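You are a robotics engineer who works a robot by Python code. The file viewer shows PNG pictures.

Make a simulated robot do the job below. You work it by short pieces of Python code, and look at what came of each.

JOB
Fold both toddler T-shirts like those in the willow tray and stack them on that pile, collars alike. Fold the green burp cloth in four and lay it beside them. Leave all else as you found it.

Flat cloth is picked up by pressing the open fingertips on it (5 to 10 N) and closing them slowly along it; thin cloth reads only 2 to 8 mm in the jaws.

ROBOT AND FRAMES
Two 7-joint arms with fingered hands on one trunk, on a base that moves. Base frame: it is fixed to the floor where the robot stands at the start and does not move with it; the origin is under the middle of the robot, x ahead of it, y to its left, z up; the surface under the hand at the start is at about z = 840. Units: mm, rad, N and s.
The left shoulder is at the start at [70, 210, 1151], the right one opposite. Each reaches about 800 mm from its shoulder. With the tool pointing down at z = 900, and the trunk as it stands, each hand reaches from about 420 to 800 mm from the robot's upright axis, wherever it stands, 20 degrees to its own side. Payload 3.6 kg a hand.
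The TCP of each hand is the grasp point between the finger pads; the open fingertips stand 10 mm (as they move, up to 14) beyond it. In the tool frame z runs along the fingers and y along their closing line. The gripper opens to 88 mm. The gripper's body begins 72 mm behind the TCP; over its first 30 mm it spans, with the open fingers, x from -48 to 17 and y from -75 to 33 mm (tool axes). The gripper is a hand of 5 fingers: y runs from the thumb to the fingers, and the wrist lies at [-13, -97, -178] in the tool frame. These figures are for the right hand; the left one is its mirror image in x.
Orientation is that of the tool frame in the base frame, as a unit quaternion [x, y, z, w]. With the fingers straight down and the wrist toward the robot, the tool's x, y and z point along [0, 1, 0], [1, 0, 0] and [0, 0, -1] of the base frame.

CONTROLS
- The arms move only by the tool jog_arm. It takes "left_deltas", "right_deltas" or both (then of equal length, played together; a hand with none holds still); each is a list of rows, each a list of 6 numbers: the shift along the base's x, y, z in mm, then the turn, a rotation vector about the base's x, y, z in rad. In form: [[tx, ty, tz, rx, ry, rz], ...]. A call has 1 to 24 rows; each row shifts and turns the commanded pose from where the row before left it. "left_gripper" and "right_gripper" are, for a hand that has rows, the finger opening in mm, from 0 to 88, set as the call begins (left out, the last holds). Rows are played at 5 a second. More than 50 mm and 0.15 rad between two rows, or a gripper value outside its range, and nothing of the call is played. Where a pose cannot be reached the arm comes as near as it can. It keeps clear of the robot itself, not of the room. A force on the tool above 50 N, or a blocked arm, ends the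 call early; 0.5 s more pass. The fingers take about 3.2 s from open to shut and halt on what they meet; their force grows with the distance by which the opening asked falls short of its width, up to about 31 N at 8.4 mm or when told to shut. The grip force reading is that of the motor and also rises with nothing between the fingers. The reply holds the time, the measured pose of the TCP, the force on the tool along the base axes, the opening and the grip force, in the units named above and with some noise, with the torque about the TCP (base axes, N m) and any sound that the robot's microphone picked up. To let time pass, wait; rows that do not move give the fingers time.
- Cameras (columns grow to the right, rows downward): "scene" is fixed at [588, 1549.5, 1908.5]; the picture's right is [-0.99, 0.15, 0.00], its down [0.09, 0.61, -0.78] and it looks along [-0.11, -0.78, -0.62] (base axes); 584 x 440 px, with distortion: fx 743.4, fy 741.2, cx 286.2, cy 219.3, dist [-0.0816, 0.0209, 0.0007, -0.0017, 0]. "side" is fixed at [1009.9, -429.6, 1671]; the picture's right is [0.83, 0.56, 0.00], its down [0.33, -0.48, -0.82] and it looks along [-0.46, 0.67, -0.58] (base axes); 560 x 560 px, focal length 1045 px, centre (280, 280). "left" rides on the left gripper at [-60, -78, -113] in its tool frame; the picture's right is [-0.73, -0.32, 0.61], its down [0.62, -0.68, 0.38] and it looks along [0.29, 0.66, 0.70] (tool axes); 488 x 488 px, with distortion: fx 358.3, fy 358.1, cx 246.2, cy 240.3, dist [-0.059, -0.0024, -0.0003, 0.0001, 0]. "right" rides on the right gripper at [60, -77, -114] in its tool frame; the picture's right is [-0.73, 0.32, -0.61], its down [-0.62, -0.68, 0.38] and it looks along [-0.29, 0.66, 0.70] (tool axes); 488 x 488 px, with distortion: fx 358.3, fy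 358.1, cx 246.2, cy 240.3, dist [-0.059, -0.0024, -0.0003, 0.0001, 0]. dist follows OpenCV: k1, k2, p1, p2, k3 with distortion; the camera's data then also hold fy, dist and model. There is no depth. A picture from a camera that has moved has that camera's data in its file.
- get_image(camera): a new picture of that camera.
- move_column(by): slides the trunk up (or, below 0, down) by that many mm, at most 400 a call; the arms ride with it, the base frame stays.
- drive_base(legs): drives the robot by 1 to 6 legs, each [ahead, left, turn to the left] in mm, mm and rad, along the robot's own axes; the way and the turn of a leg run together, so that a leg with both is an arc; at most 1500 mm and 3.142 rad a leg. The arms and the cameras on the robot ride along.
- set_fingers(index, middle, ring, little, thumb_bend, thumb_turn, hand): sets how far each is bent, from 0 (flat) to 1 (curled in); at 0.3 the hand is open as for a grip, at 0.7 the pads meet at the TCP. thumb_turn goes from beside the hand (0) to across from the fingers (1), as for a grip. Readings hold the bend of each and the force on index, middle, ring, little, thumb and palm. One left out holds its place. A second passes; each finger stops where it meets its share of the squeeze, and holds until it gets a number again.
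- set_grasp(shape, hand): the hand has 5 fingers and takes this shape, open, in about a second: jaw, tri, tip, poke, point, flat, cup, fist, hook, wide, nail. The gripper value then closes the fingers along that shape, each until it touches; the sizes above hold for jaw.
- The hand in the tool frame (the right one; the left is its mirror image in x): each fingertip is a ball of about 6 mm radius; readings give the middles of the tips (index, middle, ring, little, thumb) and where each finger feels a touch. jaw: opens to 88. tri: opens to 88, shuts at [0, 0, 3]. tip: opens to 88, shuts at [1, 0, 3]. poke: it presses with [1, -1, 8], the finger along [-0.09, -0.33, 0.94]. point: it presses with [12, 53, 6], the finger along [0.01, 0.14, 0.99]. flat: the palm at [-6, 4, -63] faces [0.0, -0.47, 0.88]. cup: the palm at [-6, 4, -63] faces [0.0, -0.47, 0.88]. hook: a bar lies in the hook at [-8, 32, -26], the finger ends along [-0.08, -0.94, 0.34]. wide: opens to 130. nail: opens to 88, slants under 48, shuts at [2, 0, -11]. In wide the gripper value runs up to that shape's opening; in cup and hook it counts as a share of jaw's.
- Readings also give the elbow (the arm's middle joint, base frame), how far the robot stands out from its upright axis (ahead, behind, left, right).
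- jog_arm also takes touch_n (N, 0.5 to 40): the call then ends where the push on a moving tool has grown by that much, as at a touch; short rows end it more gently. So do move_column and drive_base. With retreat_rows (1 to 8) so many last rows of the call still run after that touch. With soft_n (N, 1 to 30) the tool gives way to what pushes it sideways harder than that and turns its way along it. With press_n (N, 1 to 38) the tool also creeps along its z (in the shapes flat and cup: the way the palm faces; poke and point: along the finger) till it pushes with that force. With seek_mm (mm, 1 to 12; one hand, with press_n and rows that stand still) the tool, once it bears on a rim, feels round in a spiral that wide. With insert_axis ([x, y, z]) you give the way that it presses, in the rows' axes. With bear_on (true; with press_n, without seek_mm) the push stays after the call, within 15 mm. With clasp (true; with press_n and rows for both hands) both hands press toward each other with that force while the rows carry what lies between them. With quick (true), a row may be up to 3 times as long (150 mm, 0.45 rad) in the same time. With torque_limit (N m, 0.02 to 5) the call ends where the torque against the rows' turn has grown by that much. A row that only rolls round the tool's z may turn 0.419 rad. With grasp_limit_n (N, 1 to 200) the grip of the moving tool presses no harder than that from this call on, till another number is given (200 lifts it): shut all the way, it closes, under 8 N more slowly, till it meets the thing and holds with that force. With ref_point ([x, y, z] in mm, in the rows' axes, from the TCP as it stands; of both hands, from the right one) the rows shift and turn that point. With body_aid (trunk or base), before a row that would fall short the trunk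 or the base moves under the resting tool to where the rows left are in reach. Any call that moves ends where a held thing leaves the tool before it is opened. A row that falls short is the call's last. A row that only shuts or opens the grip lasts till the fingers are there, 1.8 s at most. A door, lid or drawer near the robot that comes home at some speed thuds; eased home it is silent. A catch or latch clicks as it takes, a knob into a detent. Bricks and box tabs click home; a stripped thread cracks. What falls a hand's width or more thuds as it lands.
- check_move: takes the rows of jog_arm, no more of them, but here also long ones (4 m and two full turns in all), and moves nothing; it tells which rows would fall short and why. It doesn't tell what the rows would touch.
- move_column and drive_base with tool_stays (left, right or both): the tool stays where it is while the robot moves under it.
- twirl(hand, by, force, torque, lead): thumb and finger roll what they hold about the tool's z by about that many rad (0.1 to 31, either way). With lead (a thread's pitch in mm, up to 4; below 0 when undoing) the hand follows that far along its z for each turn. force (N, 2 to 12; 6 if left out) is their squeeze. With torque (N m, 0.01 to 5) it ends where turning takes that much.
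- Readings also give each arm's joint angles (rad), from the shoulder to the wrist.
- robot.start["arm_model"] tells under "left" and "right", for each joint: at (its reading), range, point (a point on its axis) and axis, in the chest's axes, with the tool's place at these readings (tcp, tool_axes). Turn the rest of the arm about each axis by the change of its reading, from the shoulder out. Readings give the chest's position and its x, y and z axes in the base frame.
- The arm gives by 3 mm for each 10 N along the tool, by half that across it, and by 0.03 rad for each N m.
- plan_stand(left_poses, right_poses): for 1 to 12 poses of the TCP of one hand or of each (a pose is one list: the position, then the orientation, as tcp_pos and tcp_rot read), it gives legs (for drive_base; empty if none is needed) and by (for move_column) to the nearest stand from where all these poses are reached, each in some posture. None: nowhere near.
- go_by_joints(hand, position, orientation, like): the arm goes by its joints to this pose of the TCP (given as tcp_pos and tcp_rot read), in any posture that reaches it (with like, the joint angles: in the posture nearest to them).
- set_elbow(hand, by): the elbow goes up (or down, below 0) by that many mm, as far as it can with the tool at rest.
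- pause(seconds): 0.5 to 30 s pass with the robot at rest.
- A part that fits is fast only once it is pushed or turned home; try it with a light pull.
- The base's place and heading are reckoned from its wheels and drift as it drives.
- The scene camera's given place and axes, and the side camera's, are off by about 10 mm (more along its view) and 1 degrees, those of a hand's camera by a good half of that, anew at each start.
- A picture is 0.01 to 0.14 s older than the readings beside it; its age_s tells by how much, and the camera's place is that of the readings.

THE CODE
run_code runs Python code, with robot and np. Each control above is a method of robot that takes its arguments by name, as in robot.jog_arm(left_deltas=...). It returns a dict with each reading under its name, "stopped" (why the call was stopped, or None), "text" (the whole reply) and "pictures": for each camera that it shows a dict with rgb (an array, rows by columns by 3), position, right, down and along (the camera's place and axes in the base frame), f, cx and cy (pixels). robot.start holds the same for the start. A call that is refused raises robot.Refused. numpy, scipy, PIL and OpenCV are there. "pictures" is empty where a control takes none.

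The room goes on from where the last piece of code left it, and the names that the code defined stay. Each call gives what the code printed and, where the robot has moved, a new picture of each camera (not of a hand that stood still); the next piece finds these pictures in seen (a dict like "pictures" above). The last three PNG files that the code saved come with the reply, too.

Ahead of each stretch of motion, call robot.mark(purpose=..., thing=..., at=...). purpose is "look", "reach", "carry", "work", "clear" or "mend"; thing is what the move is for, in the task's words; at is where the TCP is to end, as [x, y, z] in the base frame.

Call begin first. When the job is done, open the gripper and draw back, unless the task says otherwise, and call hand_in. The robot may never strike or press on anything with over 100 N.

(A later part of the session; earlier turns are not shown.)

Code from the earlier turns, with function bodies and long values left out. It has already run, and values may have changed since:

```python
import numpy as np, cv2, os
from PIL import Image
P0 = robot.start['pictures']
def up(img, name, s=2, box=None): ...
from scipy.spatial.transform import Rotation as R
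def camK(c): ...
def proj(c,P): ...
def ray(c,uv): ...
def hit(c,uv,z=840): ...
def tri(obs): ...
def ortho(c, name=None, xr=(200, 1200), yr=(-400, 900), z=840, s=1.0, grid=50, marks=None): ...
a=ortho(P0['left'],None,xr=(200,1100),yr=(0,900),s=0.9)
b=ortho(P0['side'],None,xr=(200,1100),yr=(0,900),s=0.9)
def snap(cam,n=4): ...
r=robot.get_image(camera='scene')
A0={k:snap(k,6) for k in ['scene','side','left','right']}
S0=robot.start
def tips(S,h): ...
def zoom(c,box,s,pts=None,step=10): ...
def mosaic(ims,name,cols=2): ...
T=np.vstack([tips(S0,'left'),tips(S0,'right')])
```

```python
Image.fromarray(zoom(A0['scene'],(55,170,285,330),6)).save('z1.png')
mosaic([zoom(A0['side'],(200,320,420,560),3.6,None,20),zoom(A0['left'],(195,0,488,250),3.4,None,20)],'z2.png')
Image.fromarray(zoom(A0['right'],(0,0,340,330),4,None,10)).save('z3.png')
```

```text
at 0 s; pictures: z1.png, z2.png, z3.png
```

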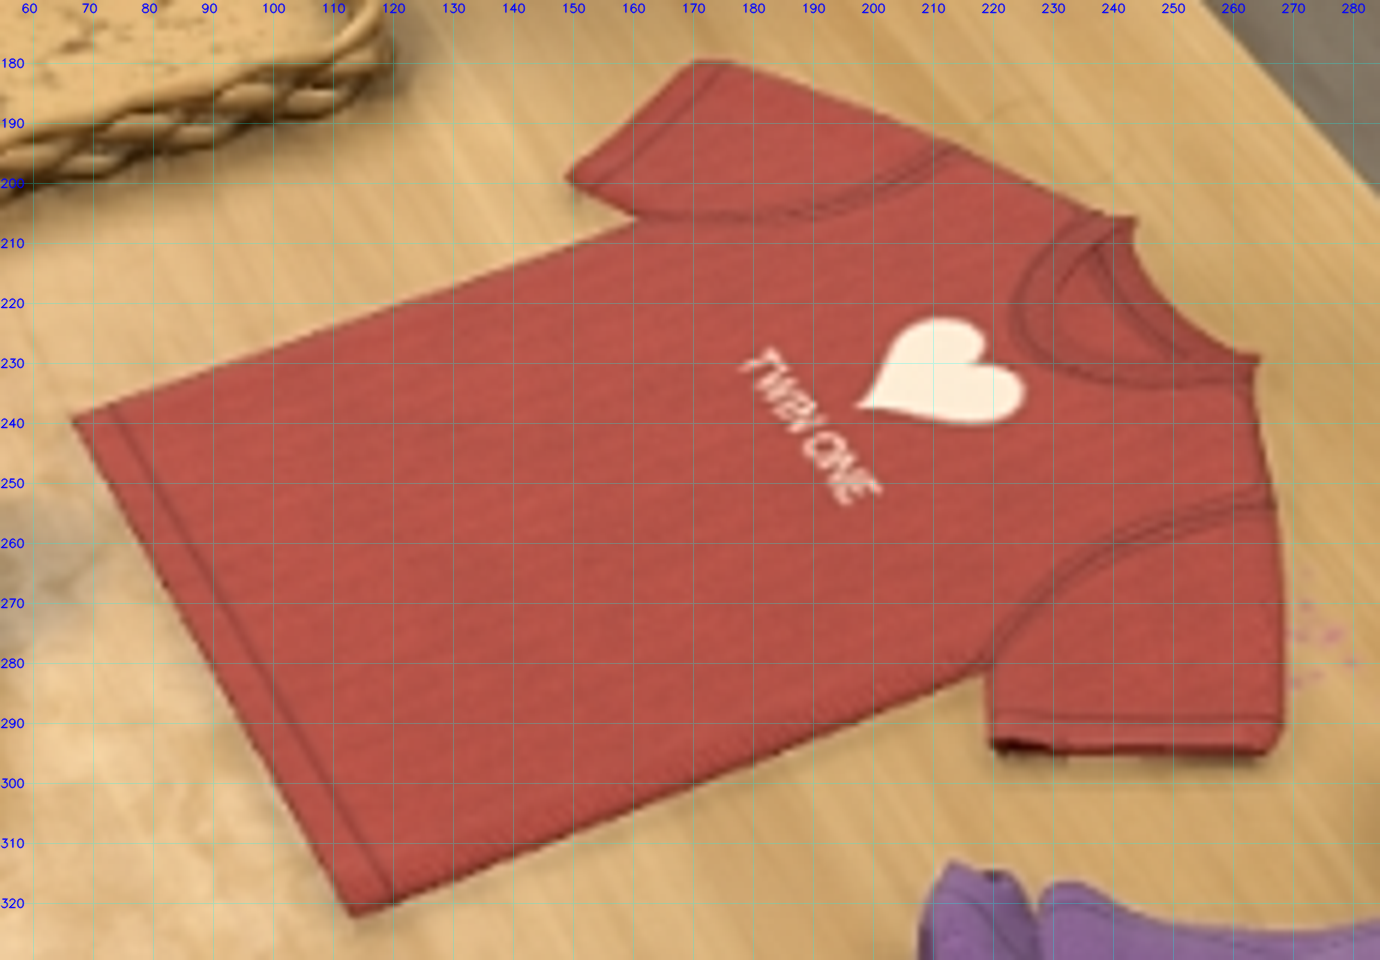

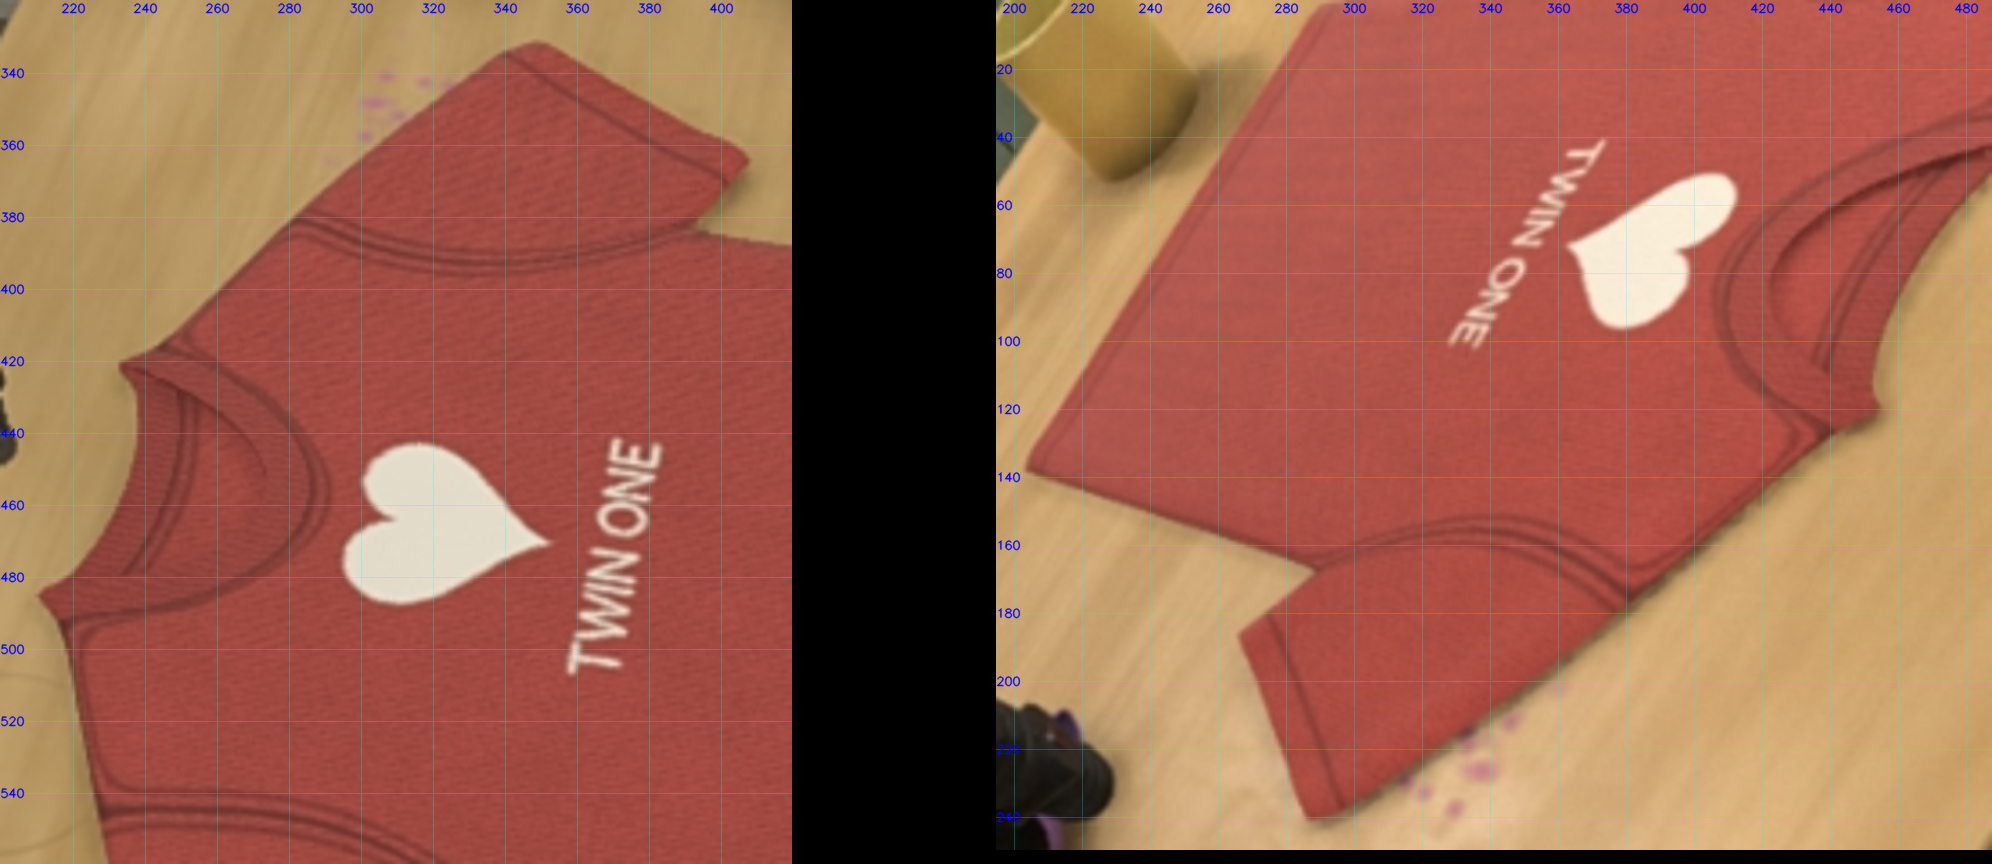

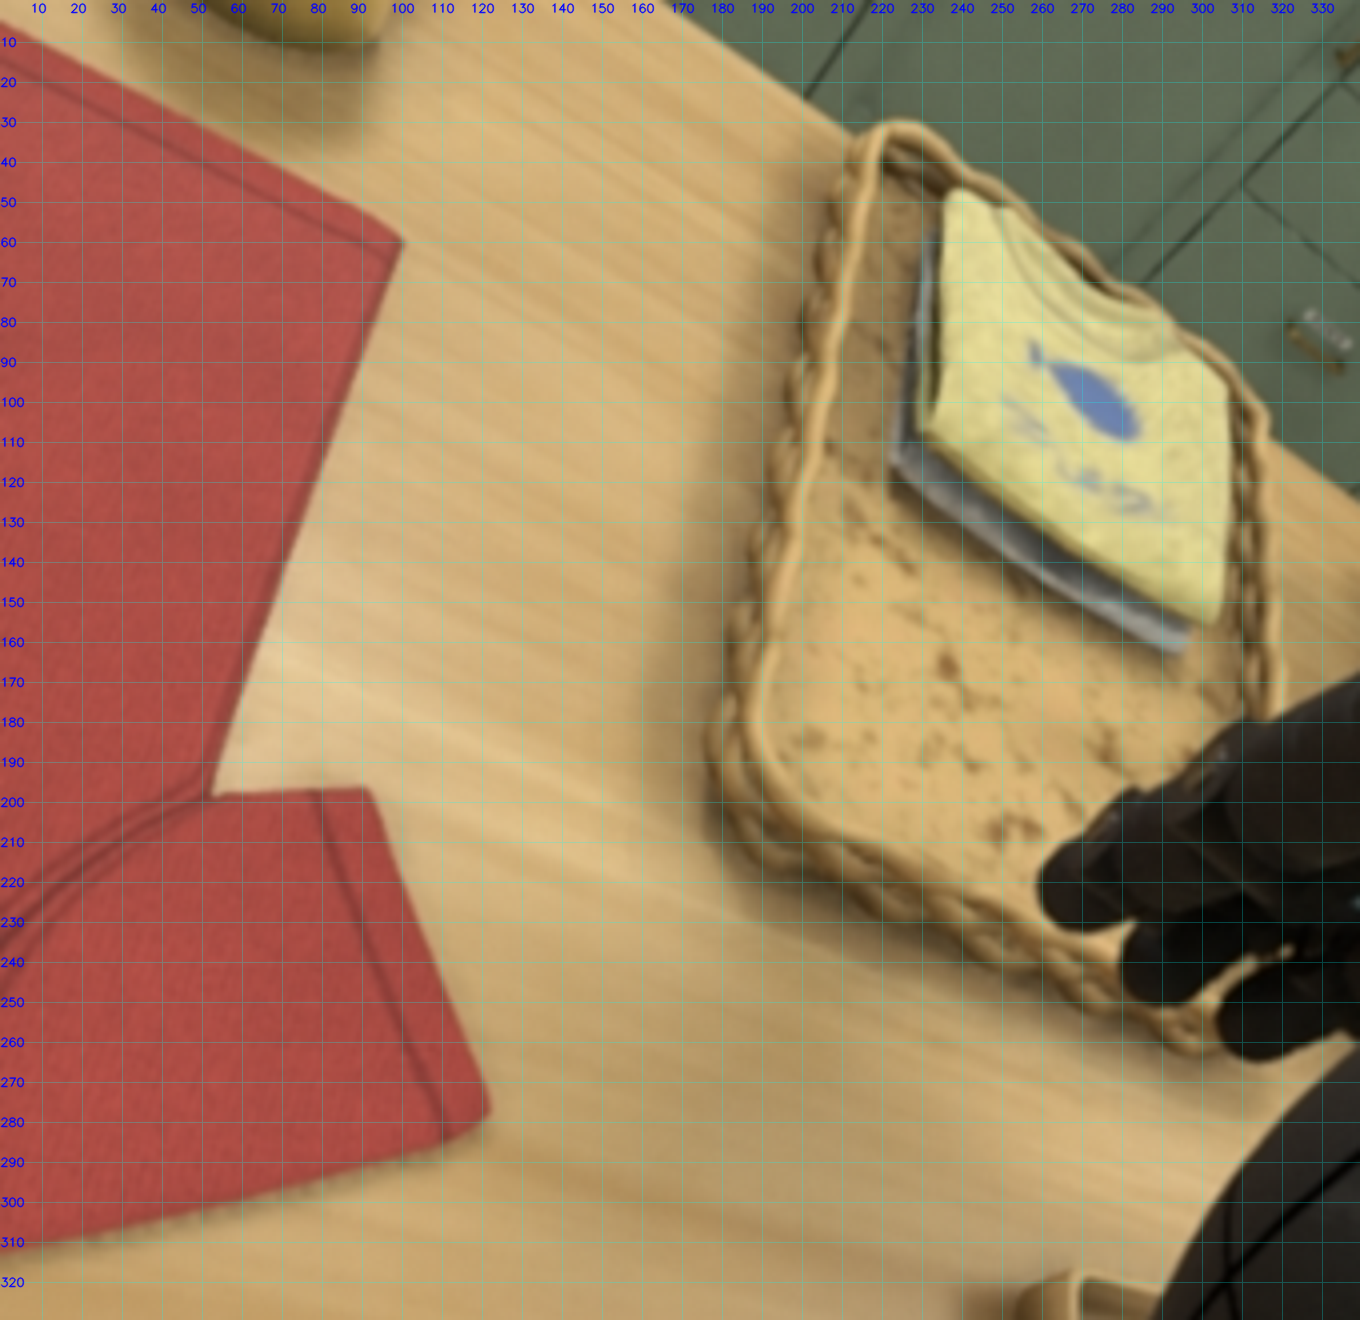

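```python
from scipy.optimize import least_squares
feat={ # name: (height above table, {cam:uv})
'heart_tip':(4,{'scene':(196.8,237.0),'side':(353,470.3),'left':(362.3,71.8)}),
'heart_notch':(4,{'scene':(215.7,230.2),'side':(310,464),'left':(393.8,73.3)}),
'colL':(4,{'scene':(264.5,228.7),'side':(232.5,420.5),'left':(455.3,120)}),
'colR':(4,{'scene':(244.2,205.7),'side':(210,485)}),
'pitL':(3,{'scene':(218.8,280.5),'side':(392.5,383.5),'left':(289.5,167.5)}),
'slL':(6,{'scene':(219.3,293.5),'side':(408,364),'left':(265.5,186.3)}),
'hemL':(3,{'scene':(113.3,322.3),'left':(203.3,138)}),
'hemR':(3,{'scene':(66.8,239.3),'right':(100.8,59.5)}),
'pitR':(3,{'scene':(161,205.8),'right':(52,198.5)}),
'slR':(6,{'scene':(148.5,199),'right':(91.8,196)}),
'slR2':(5,{'scene':(170.8,179.5),'right':(122.5,278)}),
'dot1':(0,{'scene':(276.4,275.5),'side':(303.5,348.3),'left':(337.3,226.5)}),
'dot2':(0,{'scene':(279.7,279.8),'side':(307.2,341),'left':(329.7,237.5)}),
'dot3':(0,{'scene':(272.2,270.5),'side':(300.7,357.5),'left':(346.3,211.7)}),
}
TL=tips(S0,'left');TR=tips(S0,'right')
known=[('scene',TL[4],(386.3,193.0),1),('scene',TL[2],(337,204),1),('scene',TR[4],(227.3,81.7),1),('scene',TR[0],(184,86),1),
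('side',TL[4],(176.3,138.3),1.2),('side',TL[0],(238.3,162.5),1.2),('side',TR[4],(96,396.5),1.5),('side',TR[3],(159,456),1.5),('side',TR[2],(173.5,463),1.5)]
def adj(c,p):
    c=dict(c); Rm=np.array([c['right'],c['down'],c['along']],float)
    Rn=R.from_rotvec(p[3:6]).as_matrix()@Rm
    c['position']=np.array(c['position'])+p[:3]@Rm
    c['right'],c['down'],c['along']=Rn
    return c
cams=['scene','side','left','right']; fn=list(feat)
def res(x,verbose=False):
    C={k:adj(A0[k],x[6*i:6*i+6]) for i,k in enumerate(cams)}
    zt=x[24]; out=[]
    for j,n in enumerate(fn):
        P=np.r_[x[25+2*j:27+2*j],zt+feat[n][0]]
        for k,uv in feat[n][1].items():
            e=proj(C[k],P)[0]-uv; out+=list(e/0.8)
            if verbose: print(n,k,P.round(1),e.round(1))
    for k,P,uv,s in known:
        e=proj(C[k],P)[0]-uv; out+=list(e/s)
        if verbose: print('tip',k,e.round(1))
    for i,k in enumerate(cams):
        f=1 if i<2 else .5
        out+=list(x[6*i:6*i+3]/(np.array([6,6,12])*f))+list(x[6*i+3:6*i+6]/(0.012*f))
    out.append((zt-840)/5)
    return np.array(out)
x0=np.r_[np.zeros(24),840,np.concatenate([hit(A0['scene'],feat[n][1]['scene'])[0,:2] for n in fn])]
sol=least_squares(res,x0,x_scale='jac'); res(sol.x,True)
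CORR={k:sol.x[6*i:6*i+6] for i,k in enumerate(cams)}
print({k:v.round(4) for k,v in CORR.items()},sol.x[24])
def cal(c,k): return adj(c,CORR[k])
C0={k:cal(A0[k],k) for k in cams}
# pile features
print('yellow near-left',tri([(C0['right'],(232,106)),(C0['scene'],(38,181))]))
print('yellow near-right',tri([(C0['right'],(304,154)),(C0['scene'],(25,153))]))
Image.fromarray(zoom(A0['scene'],(0,120,130,230),9)).save('z1.png')
```

```text
heart_tip scene [618.7 270.3 844.4] [0.1 0.3]
heart_tip side [618.7 270.3 844.4] [0.2 0.4]
heart_tip left [618.7 270.3 844.4] [0.4 0.6]
heart_notch scene [575.7 251.9 844.4] [-0.1  0.1]
heart_notch side [575.7 251.9 844.4] [0.3 0.5]
heart_notch left [575.7 251.9 844.4] [0.5 0.7]
colL scene [464.8 259.3 844.4] [ 0.3 -0.8]
colL side [464.8 259.3 844.4] [-0.3 -0.1]
colL left [464.8 259.3 844.4] [-0.5 -0.1]
colR scene [504.3 167.  844.4] [-0.6 -0.8]
colR side [504.3 167.  844.4] [-0.1 -0.5]
pitL scene [581.2 419.2 843.4] [-0.6  0.7]
pitL side [581.2 419.2 843.4] [-1.  -0.6]
pitL left [581.2 419.2 843.4] [-0.7 -0.9]
slL scene [581.2 458.9 846.4] [ 0.1 -0.1]
slL side [581.2 458.9 846.4] [ 0.  -0.8]
slL left [581.2 458.9 846.4] [-0.  -0.7]
hemL scene [793.5 508.1 843.4] [0.3 0.1]
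hemL left [793.5 508.1 843.4] [-0.3 -0.4]
hemR scene [909.4 233.7 843.4] [-0.2 -0.1]
hemR right [909.4 233.7 843.4] [-0.2  0.1]
pitR scene [696.9 141.1 843.4] [0.3 0.1]
pitR right [696.9 141.1 843.4] [ 0.1 -0.1]
slR scene [727.2 114.6 846.4] [-0.2  0.4]
slR right [727.2 114.6 846.4] [-0.   0.2]
slR2 scene [671.5  35.5 845.4] [ 0.4 -0.8]
slR2 right [671.5  35.5 845.4] [-0.  -0.3]
dot1 scene [458.  416.7 840.4] [0.3 0.2]
dot1 side [458.  416.7 840.4] [0.4 0.2]
dot1 left [458.  416.7 840.4] [0.3 0.1]
dot2 scene [453.4 430.9 840.4] [0.  0.3]
dot2 side [453.4 430.9 840.4] [-0.2  0.3]
dot2 left [453.4 430.9 840.4] [-0.1  0. ]
dot3 scene [465.3 399.5 840.4] [0.  0.1]
dot3 side [465.3 399.5 840.4] [0.4 0.5]
dot3 left [465.3 399.5 840.4] [0.3 0.4]
tip scene [-0.5 -0.2]
tip scene [0.3 0.3]
tip scene [0.  0.2]
tip scene [0.3 0.2]
tip side [0.3 0.1]
tip side [0.2 0.2]
tip side [ 0.3 -0.8]
tip side [-0.5  0.9]
tip side [0.1 0. ]
{'scene': array([-1.2974e+00,  4.9882e+00, -7.1691e+00,  2.6000e-03,  9.4000e-03,
        2.0000e-04]), 'side': array([-2.5404e+00,  3.3190e+00,  7.0406e+00,  4.8000e-03,  5.4000e-03,
        3.6000e-03]), 'left': array([ 1.9568e+00, -2.8260e-01,  3.8397e+00, -4.1000e-03,  2.2000e-03,
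       -1.1000e-02]), 'right': array([-7.9930e-01, -1.2862e+00,  4.7478e+00, -1.0000e-03,  1.1000e-03,
        1.1000e-03])} 840.4363064890424
yellow near-left (array([983.57868999,  60.42701933, 888.60878764]), [0.8, 0.8])
yellow near-right (array([1036.68107028,  -83.70252533,  883.80764378]), [3.1, 3.1])
at 0 s; pictures: z1.png
```

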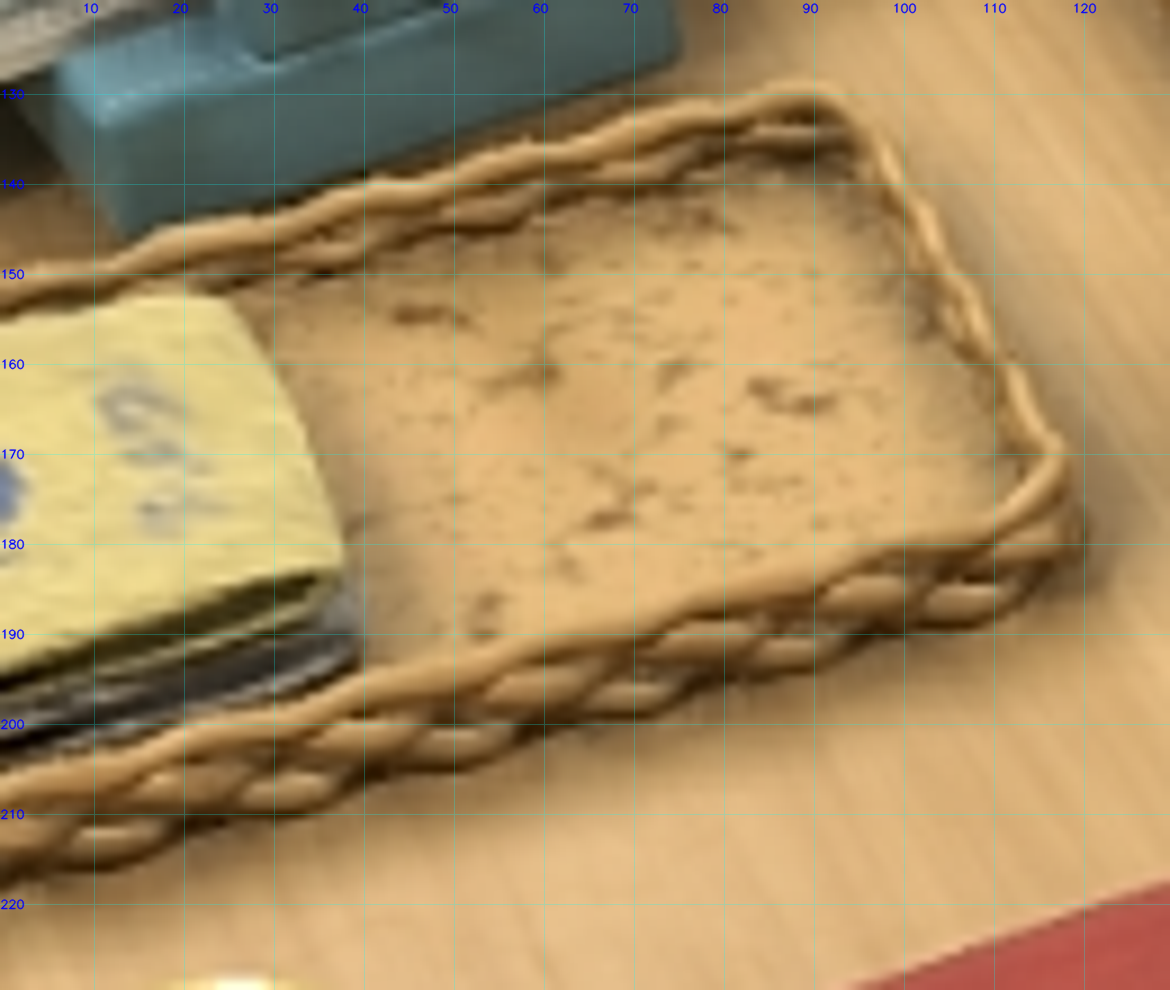

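```python
ortho(C0['right'],'z1.png',xr=(750,1250),yr=(-250,250),z=887,s=2)
ortho(C0['scene'],'z2.png',xr=(150,1250),yr=(-500,900),s=1)
up(A0['scene']['rgb'],'z3.png',5,(330,230,520,440))
print('near edge',hit(C0['scene'],[(105,5),(205,122),(300,226),(429,364)]).round())
print('left edge',hit(C0['scene'],[(429,364),(270,437)]).round())
print('far edge',hit(C0['right'],[(165,0),(212,33),(318,110),(338,123)]).round(), hit(C0['left'],[(208,36),(125,168)]).round())
print('yellow',hit(C0['right'],[(232,106),(304,154),(306,95),(237,47),(251,51),(293,80)],887).round())
for z in (200,250,300): print('base front',z,hit(C0['scene'],[(349,270),(424,262),(487,335),(440,366)],z).round().tolist())
```

```text
near edge [[  898. -1128.   840.]
 [  574.  -232.   840.]
 [  384.   259.   840.]
 [  209.   697.   840.]]
left edge [[209. 697. 840.]
 [521. 813. 840.]]
far edge [[1155.  270.  840.]
 [1193.  176.  840.]
 [1304.  -98.  840.]
 [1338. -162.  840.]] [[1110.  383.  840.]
 [ 958.  712.  840.]]
yellow [[ 985.   61.  887.]
 [1037.  -85.  887.]
 [1205.  -38.  887.]
 [1132.  119.  887.]
 [1161.   98.  887.]
 [1208.    2.  887.]]
base front 200 [[132.0, -260.0, 200.0], [-132.0, -262.0, 200.0], [-232.0, 96.0, 200.0], [-50.0, 194.0, 200.0]]
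base front 250 [[145.0, -207.0, 250.0], [-111.0, -209.0, 250.0], [-208.0, 139.0, 250.0], [-32.0, 234.0, 250.0]]
base front 300 [[159.0, -153.0, 300.0], [-90.0, -155.0, 300.0], [-184.0, 182.0, 300.0], [-13.0, 274.0, 300.0]]
at 0 s; pictures: z1.png, z2.png, z3.png
```

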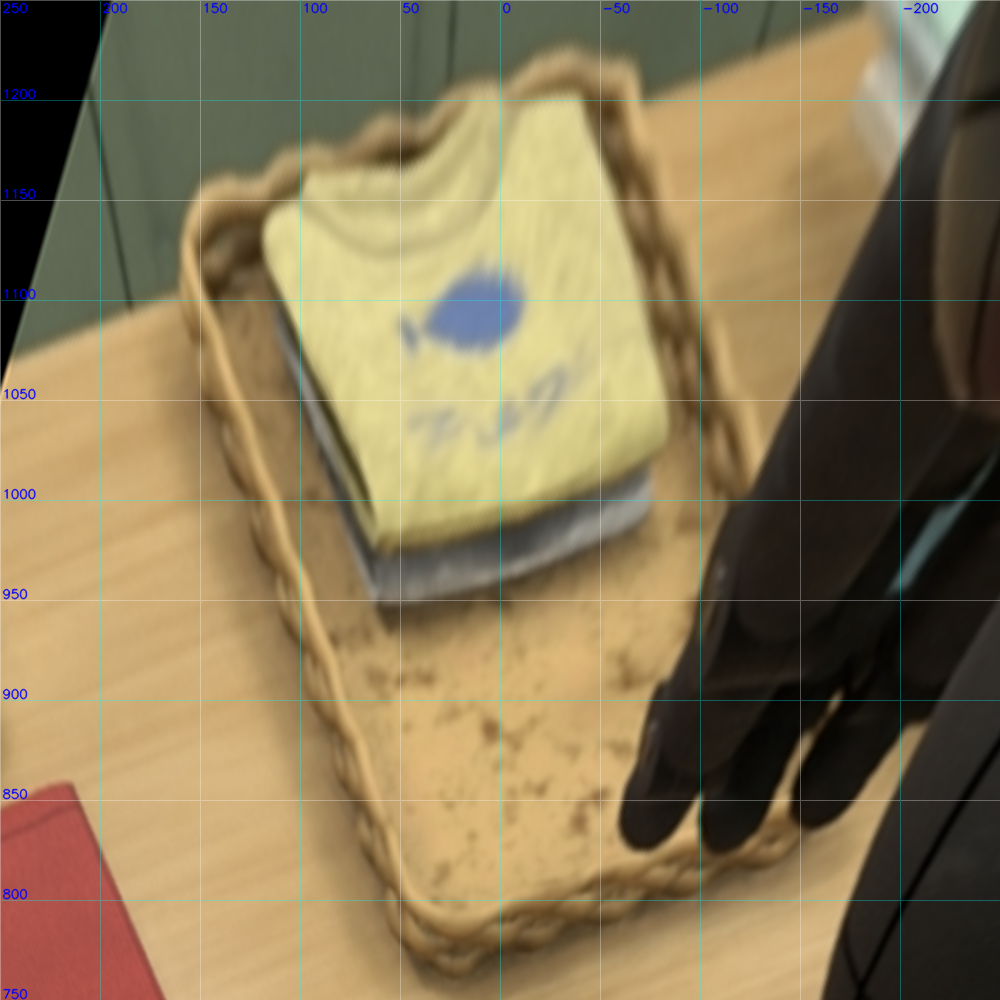

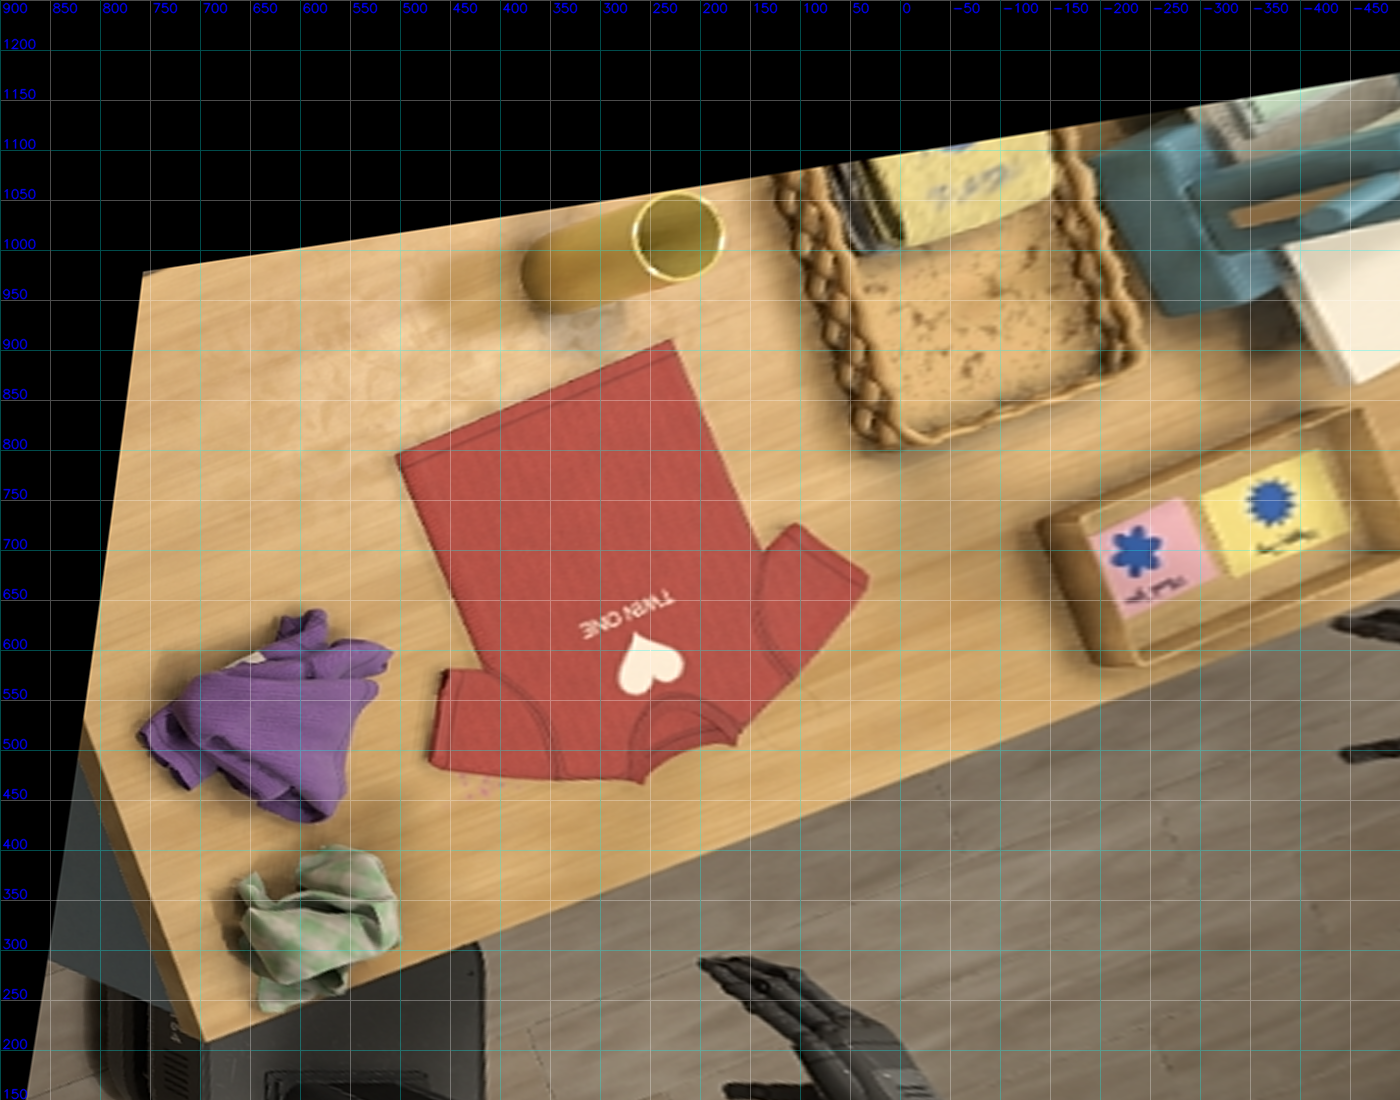

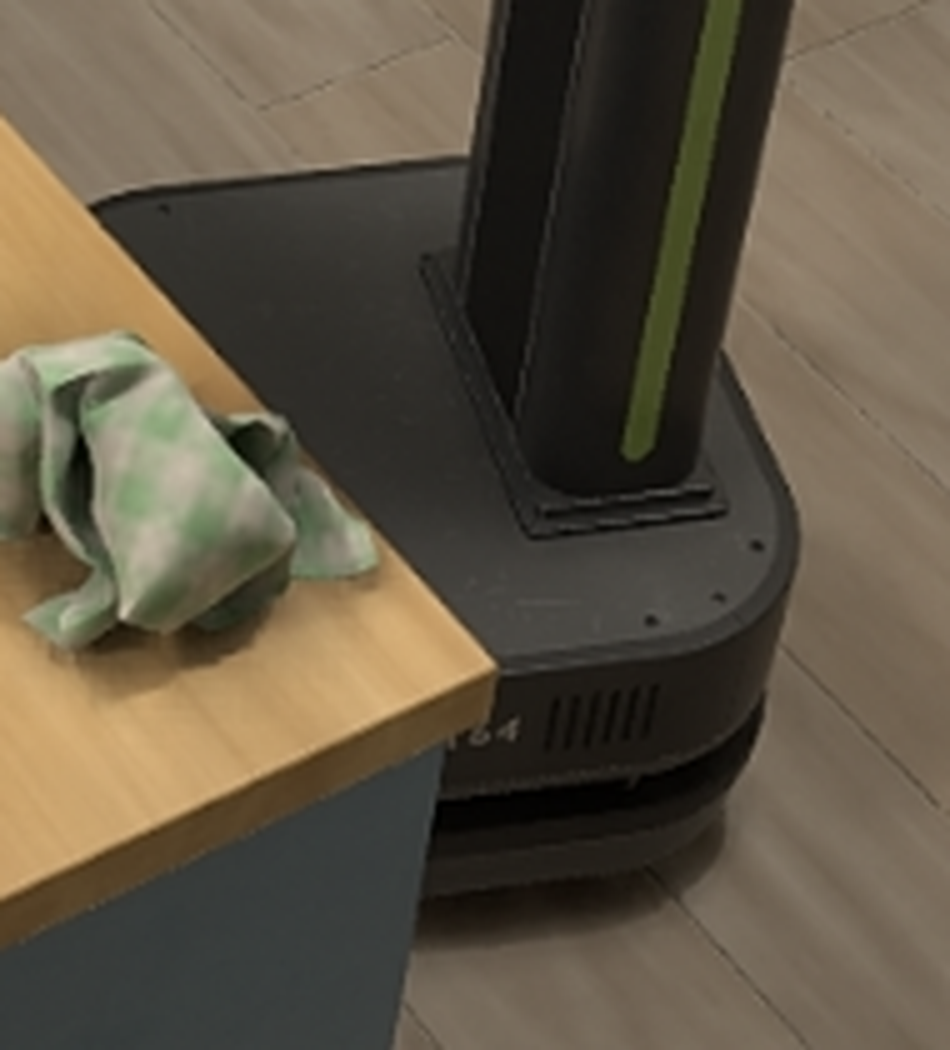

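```python
import time
TH=np.radians(21.5); RT=R.from_euler('z',TH); MT=RT.as_matrix()
def W(p): return np.asarray(p,float)@MT.T     # table -> base
def Tb(p): return np.asarray(p,float)@MT      # base -> table
R0=R.from_matrix(np.array([[0,1,0],[1,0,0],[0,0,-1.]]).T)
def ori(yaw=0,pitch=0,lean=0,roll=0):
    # table frame. yaw: way the hand points (thumb->fingers); pitch: fingers swing forward; lean: about the closing line
    return R.from_euler('z',yaw,degrees=True)*R.from_euler('y',-pitch,degrees=True)*R.from_euler('x',lean,degrees=True)*R0*R.from_euler('z',roll,degrees=True)
AM=robot.start['arm_model']
def fk(h,q,full=False):
    m=AM[h]; Rm=np.eye(3); t=np.zeros(3); pts=[];axs=[]
    for i in range(7):
        a=np.array(m['axis'][i]);a=a/np.linalg.norm(a);p=np.array(m['point'][i])
        pts.append(Rm@p+t);axs.append(Rm@a)
        Ri=R.from_rotvec(a*(q[i]-m['at'][i])).as_matrix()
        t=t+Rm@(p-Ri@p); Rm=Rm@Ri
    P=Rm@np.array(m['tcp'])+t; O=Rm@np.array(m['tool_axes']).T
    return (P,O,np.array(pts),np.array(axs)) if full else (P,O)
def ik(h,P,O,q0,iters=60):
    rg=np.array(AM[h]['range']); q=np.clip(np.array(q0,float),rg[:,0]+.02,rg[:,1]-.02)
    for it in range(iters):
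        p,o,pts,axs=fk(h,q,True)
        e=np.r_[(P-p)/300,R.from_matrix(O@o.T).as_rotvec()]
        if np.linalg.norm(e)<2e-3: break
        J=np.vstack([np.cross(axs,p-pts).T/300,axs.T])
        for _ in range(3):
            dq=J.T@np.linalg.solve(J@J.T+2e-3*np.eye(6),e)
            bad=((q+dq<rg[:,0]+.02)&(q<rg[:,0]+.03))|((q+dq>rg[:,1]-.02)&(q>rg[:,1]-.03))
            if not bad.any(): break
            J[:,bad]=0
        dq*=min(1,.35/max(1e-9,np.abs(dq).max()))
        q=np.clip(q+dq,rg[:,0]+.02,rg[:,1]-.02)
    p,o,pts,axs=fk(h,q,True)
    return q,np.linalg.norm(P-p),np.linalg.norm(R.from_matrix(O@o.T).as_rotvec()),pts
QN={'left':np.array([.8,.6,1.2,1.5,0,0,0.]),'right':np.array([.8,.6,-1.2,1.5,0,0,0.])}
def reach(h,p,o,stand,zc=1151,tries=6,q0=None):
    # stand=(u,v,heading deg) in table frame
    Rb=R.from_euler('z',stand[2],degrees=True).as_matrix()
    P=Rb.T@(np.array(p,float)-np.array([stand[0],stand[1],zc]))-np.array([3,3,0]); O=Rb.T@o.as_matrix()
    rng=np.random.default_rng(0); best=None
    sg=np.array([1,1,-1,1,1,1,1])
    seeds=[q0] if q0 is not None else []
    qs=np.array(AM['right']['at']); 
    seeds+= [np.array(AM[h]['at']), qs*(sg if h=='left' else 1), QN[h]]+[QN[h]+rng.normal(0,.7,7) for _ in range(tries)]
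    for s in seeds:
        q,ep,eo,pts=ik(h,P,O,s)
        c=ep+300*eo
        if best is None or c<best[0]: best=(c,q,pts)
        if c<2: break
    return best
for h in ('left','right'):
    p,o,pts,axs=fk(h,AM[h]['at'],True)
    print(h,np.round((pts-p)@o),np.round(axs@o,2)[4:],np.linalg.norm(pts[3]-pts[1]),np.linalg.norm(pts[5]-pts[3]))
for n,(hh,_) in feat.items():
    j=fn.index(n); print(n,Tb(np.r_[sol.x[25+2*j:27+2*j],0])[:2].round())
def orthoT(c,name=None,ur=(400,1200),vr=(-600,620),z=843,s=1.0,grid=50,marks=None):
    d=dict(c)
    for k in ('position','right','down','along'): d[k]=Tb(c[k])
    return ortho(d,name,ur,vr,z,s,grid,marks)
orthoT(C0['scene'],'z1.png',s=1.3)
up(A0['left']['rgb'],'z2.png',4,(300,250,488,488))
```

```text
left [[-303. -224.  -92.]
 [-235. -224.  -93.]
 [-157. -269.  -73.]
 [  39. -354.  -41.]
 [  50. -269.  -87.]
 [  13.  -97. -178.]
 [  13.  -64. -134.]] [[ 0.19 -0.87  0.46]
 [-0.98 -0.15  0.12]
 [ 0.   -0.6  -0.8 ]] 308.1782276540639 292.7443936269318
right [[-154. -496.  -60.]
 [-222. -496.  -60.]
 [-244. -420. -107.]
 [-270. -232. -211.]
 [-193. -173. -211.]
 [ -13.  -97. -178.]
 [ -13.  -64. -134.]] [[ 0.91  0.38  0.16]
 [-0.22  0.78 -0.59]
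 [-0.    0.6   0.8 ]] 308.1351813733706 292.66337317812764
heart_tip [675.  25.]
heart_notch [628.  23.]
colL [527.  71.]
colR [530. -29.]
pitL [694. 177.]
slL [709. 214.]
hemL [925. 182.]
hemR [ 932. -116.]
pitR [ 700. -124.]
slR [ 719. -160.]
slR2 [ 638. -213.]
dot1 [579. 220.]
dot2 [580. 235.]
dot3 [579. 201.]
at 0 s; pictures: z1.png, z2.png
```

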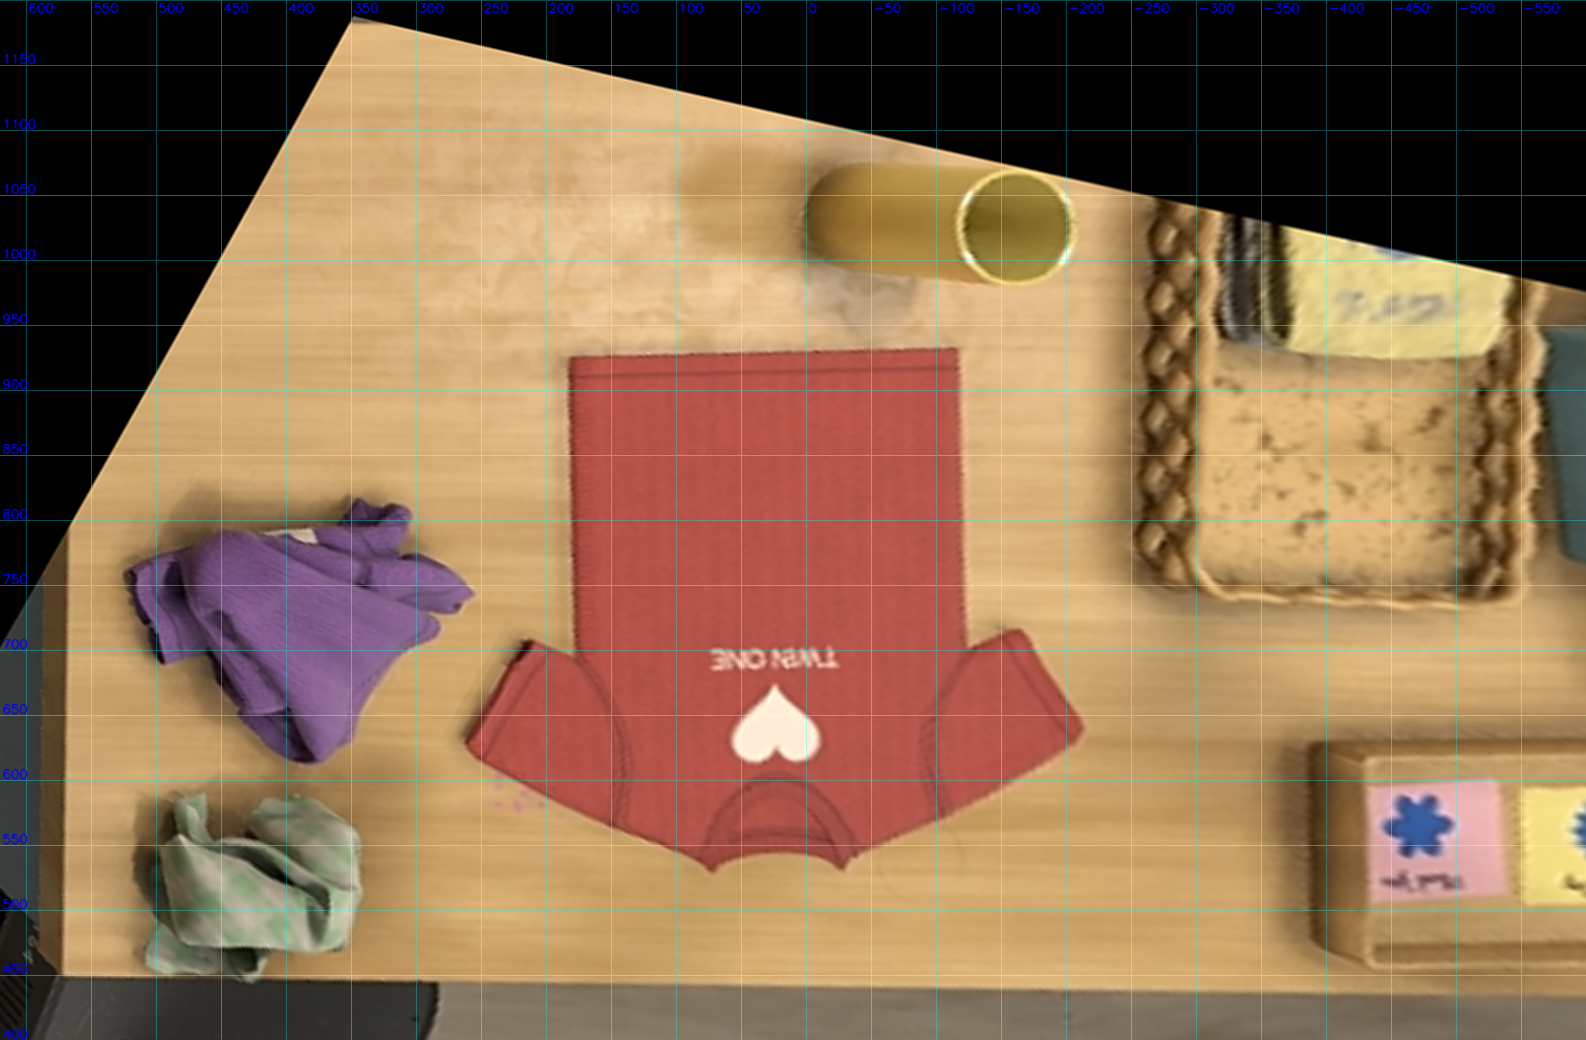

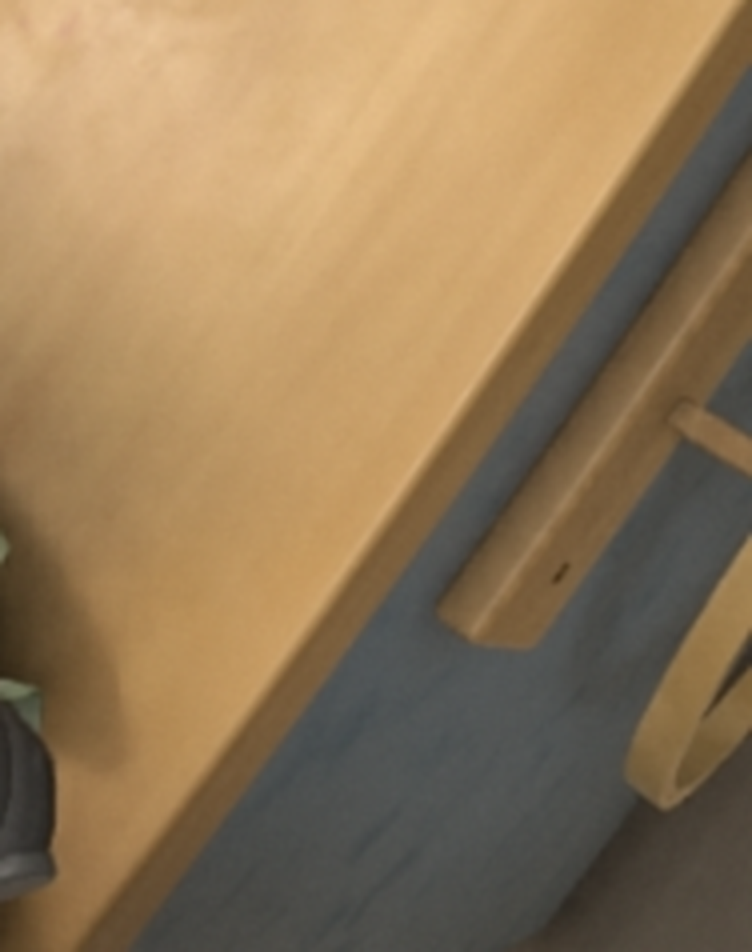

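```python
def span(h,v,z,o,stand,zc,us):
    out=[];q=None
    for u in us:
        c,qq,pts=reach(h,[u,v,z],o,stand,zc,tries=2,q0=q)
        if c<3: out.append(u);q=qq
    return (min(out),max(out)) if out else None
t=time.time()
for zc in (1050,1150,1250):
    for name,o in [('yaw0',ori(0)),('yaw45',ori(45)),('yaw90',ori(90)),('yaw90 lean20',ori(90,0,20)),('yaw0 p45',ori(0,45)),('palmup p70',ori(0,70,0,180))]:
        print(zc,name,[span('right',v,850,o,(0,0,0),zc,range(300,1000,25)) for v in (-200,0,100)],round(time.time()-t))
print(ori(90,0,20).as_matrix().round(2))
```

```text
1050 yaw0 [(425, 750), (325, 725), (300, 675)] 2
1050 yaw45 [(375, 725), (350, 700), (300, 675)] 5
1050 yaw90 [(300, 625), (300, 650), (300, 600)] 8
1050 yaw90 lean20 [(300, 525), (300, 575), (300, 550)] 11
1050 yaw0 p45 [(475, 850), (300, 800), (300, 750)] 13
1050 palmup p70 [(450, 800), (300, 750), (300, 700)] 15
1150 yaw0 [(400, 750), (300, 725), (300, 675)] 18
1150 yaw45 [(350, 700), (300, 700), (300, 650)] 20
1150 yaw90 [(300, 625), (300, 625), (300, 600)] 23
1150 yaw90 lean20 [(300, 550), (300, 550), (300, 525)] 27
1150 yaw0 p45 [(300, 800), (300, 775), (300, 725)] 28
1150 palmup p70 [(400, 775), (300, 725), (350, 675)] 31
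1250 yaw0 [(300, 725), (300, 675), (300, 625)] 33
1250 yaw45 [(300, 675), (300, 675), (300, 625)] 36
1250 yaw90 [(300, 600), (300, 600), (300, 575)] 38
1250 yaw90 lean20 [(300, 525), (300, 525), (300, 500)] 42
1250 yaw0 p45 [(300, 750), (300, 700), (300, 650)] 44
1250 palmup p70 [(300, 750), (300, 700), (350, 625)] 47
[[-0.94  0.   -0.34]
 [ 0.    1.    0.  ]
 [ 0.34  0.   -0.94]]
at 0 s; pictures: none, as the robot has not moved
```

```python
ortho(C0['scene'],'z1.png',xr=(-350,350),yr=(-350,400),z=238,s=1.4)
for z in (790,600,400,200,0):
    print(z,'cab edge',Tb(hit(C0['scene'],[(418.5,379),(410,438)],z)).round().tolist(),
      'left cam cab',Tb(hit(C0['left'],[(335,487),(432,487),(458,451),(410,402),(418,410),(433,411),(467,452),(487,368),(469,352)],z))[:,:2].round().tolist())
up(A0['side']['rgb'],'z2.png',6,(40,440,200,560))
print(Tb(C0['left']['position']),Tb(C0['scene']['position']),Tb(C0['side']['position']))
for z in (700,750,780): print(Tb(hit(C0['side'],[(84,555)],z)).round())
```

```text
790 cab edge [[458.0, 561.0, 790.0], [553.0, 660.0, 790.0]] left cam cab [[446.0, 439.0], [383.0, 374.0], [383.0, 336.0], [436.0, 328.0], [426.0, 330.0], [416.0, 322.0], [378.0, 332.0], [400.0, 263.0], [419.0, 260.0]]
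600 cab edge [[346.0, 447.0, 600.0], [456.0, 563.0, 600.0]] left cam cab [[496.0, 520.0], [401.0, 421.0], [401.0, 364.0], [480.0, 353.0], [466.0, 355.0], [451.0, 343.0], [393.0, 358.0], [427.0, 255.0], [455.0, 250.0]]
400 cab edge [[228.0, 326.0, 400.0], [355.0, 461.0, 400.0]] left cam cab [[548.0, 605.0], [420.0, 472.0], [421.0, 394.0], [527.0, 379.0], [508.0, 382.0], [487.0, 366.0], [409.0, 386.0], [455.0, 247.0], [493.0, 240.0]]
200 cab edge [[109.0, 206.0, 200.0], [253.0, 358.0, 200.0]] left cam cab [[600.0, 689.0], [439.0, 522.0], [440.0, 424.0], [574.0, 405.0], [550.0, 408.0], [523.0, 388.0], [425.0, 414.0], [483.0, 239.0], [531.0, 229.0]]
0 cab edge [[-9.0, 86.0, 0.0], [152.0, 256.0, 0.0]] left cam cab [[652.0, 774.0], [459.0, 572.0], [459.0, 454.0], [621.0, 431.0], [592.0, 435.0], [560.0, 411.0], [441.0, 441.0], [512.0, 230.0], [569.0, 219.0]]
[ 347.20926445  279.27493441 1167.35693009] [1120.44432589 1233.09248198 1909.04975462] [ 778.85582799 -766.66298602 1664.22401006]
[[375. -39. 700.]]
[[396. -77. 750.]]
[[409. -99. 780.]]
at 0 s; pictures: z1.png, z2.png
```

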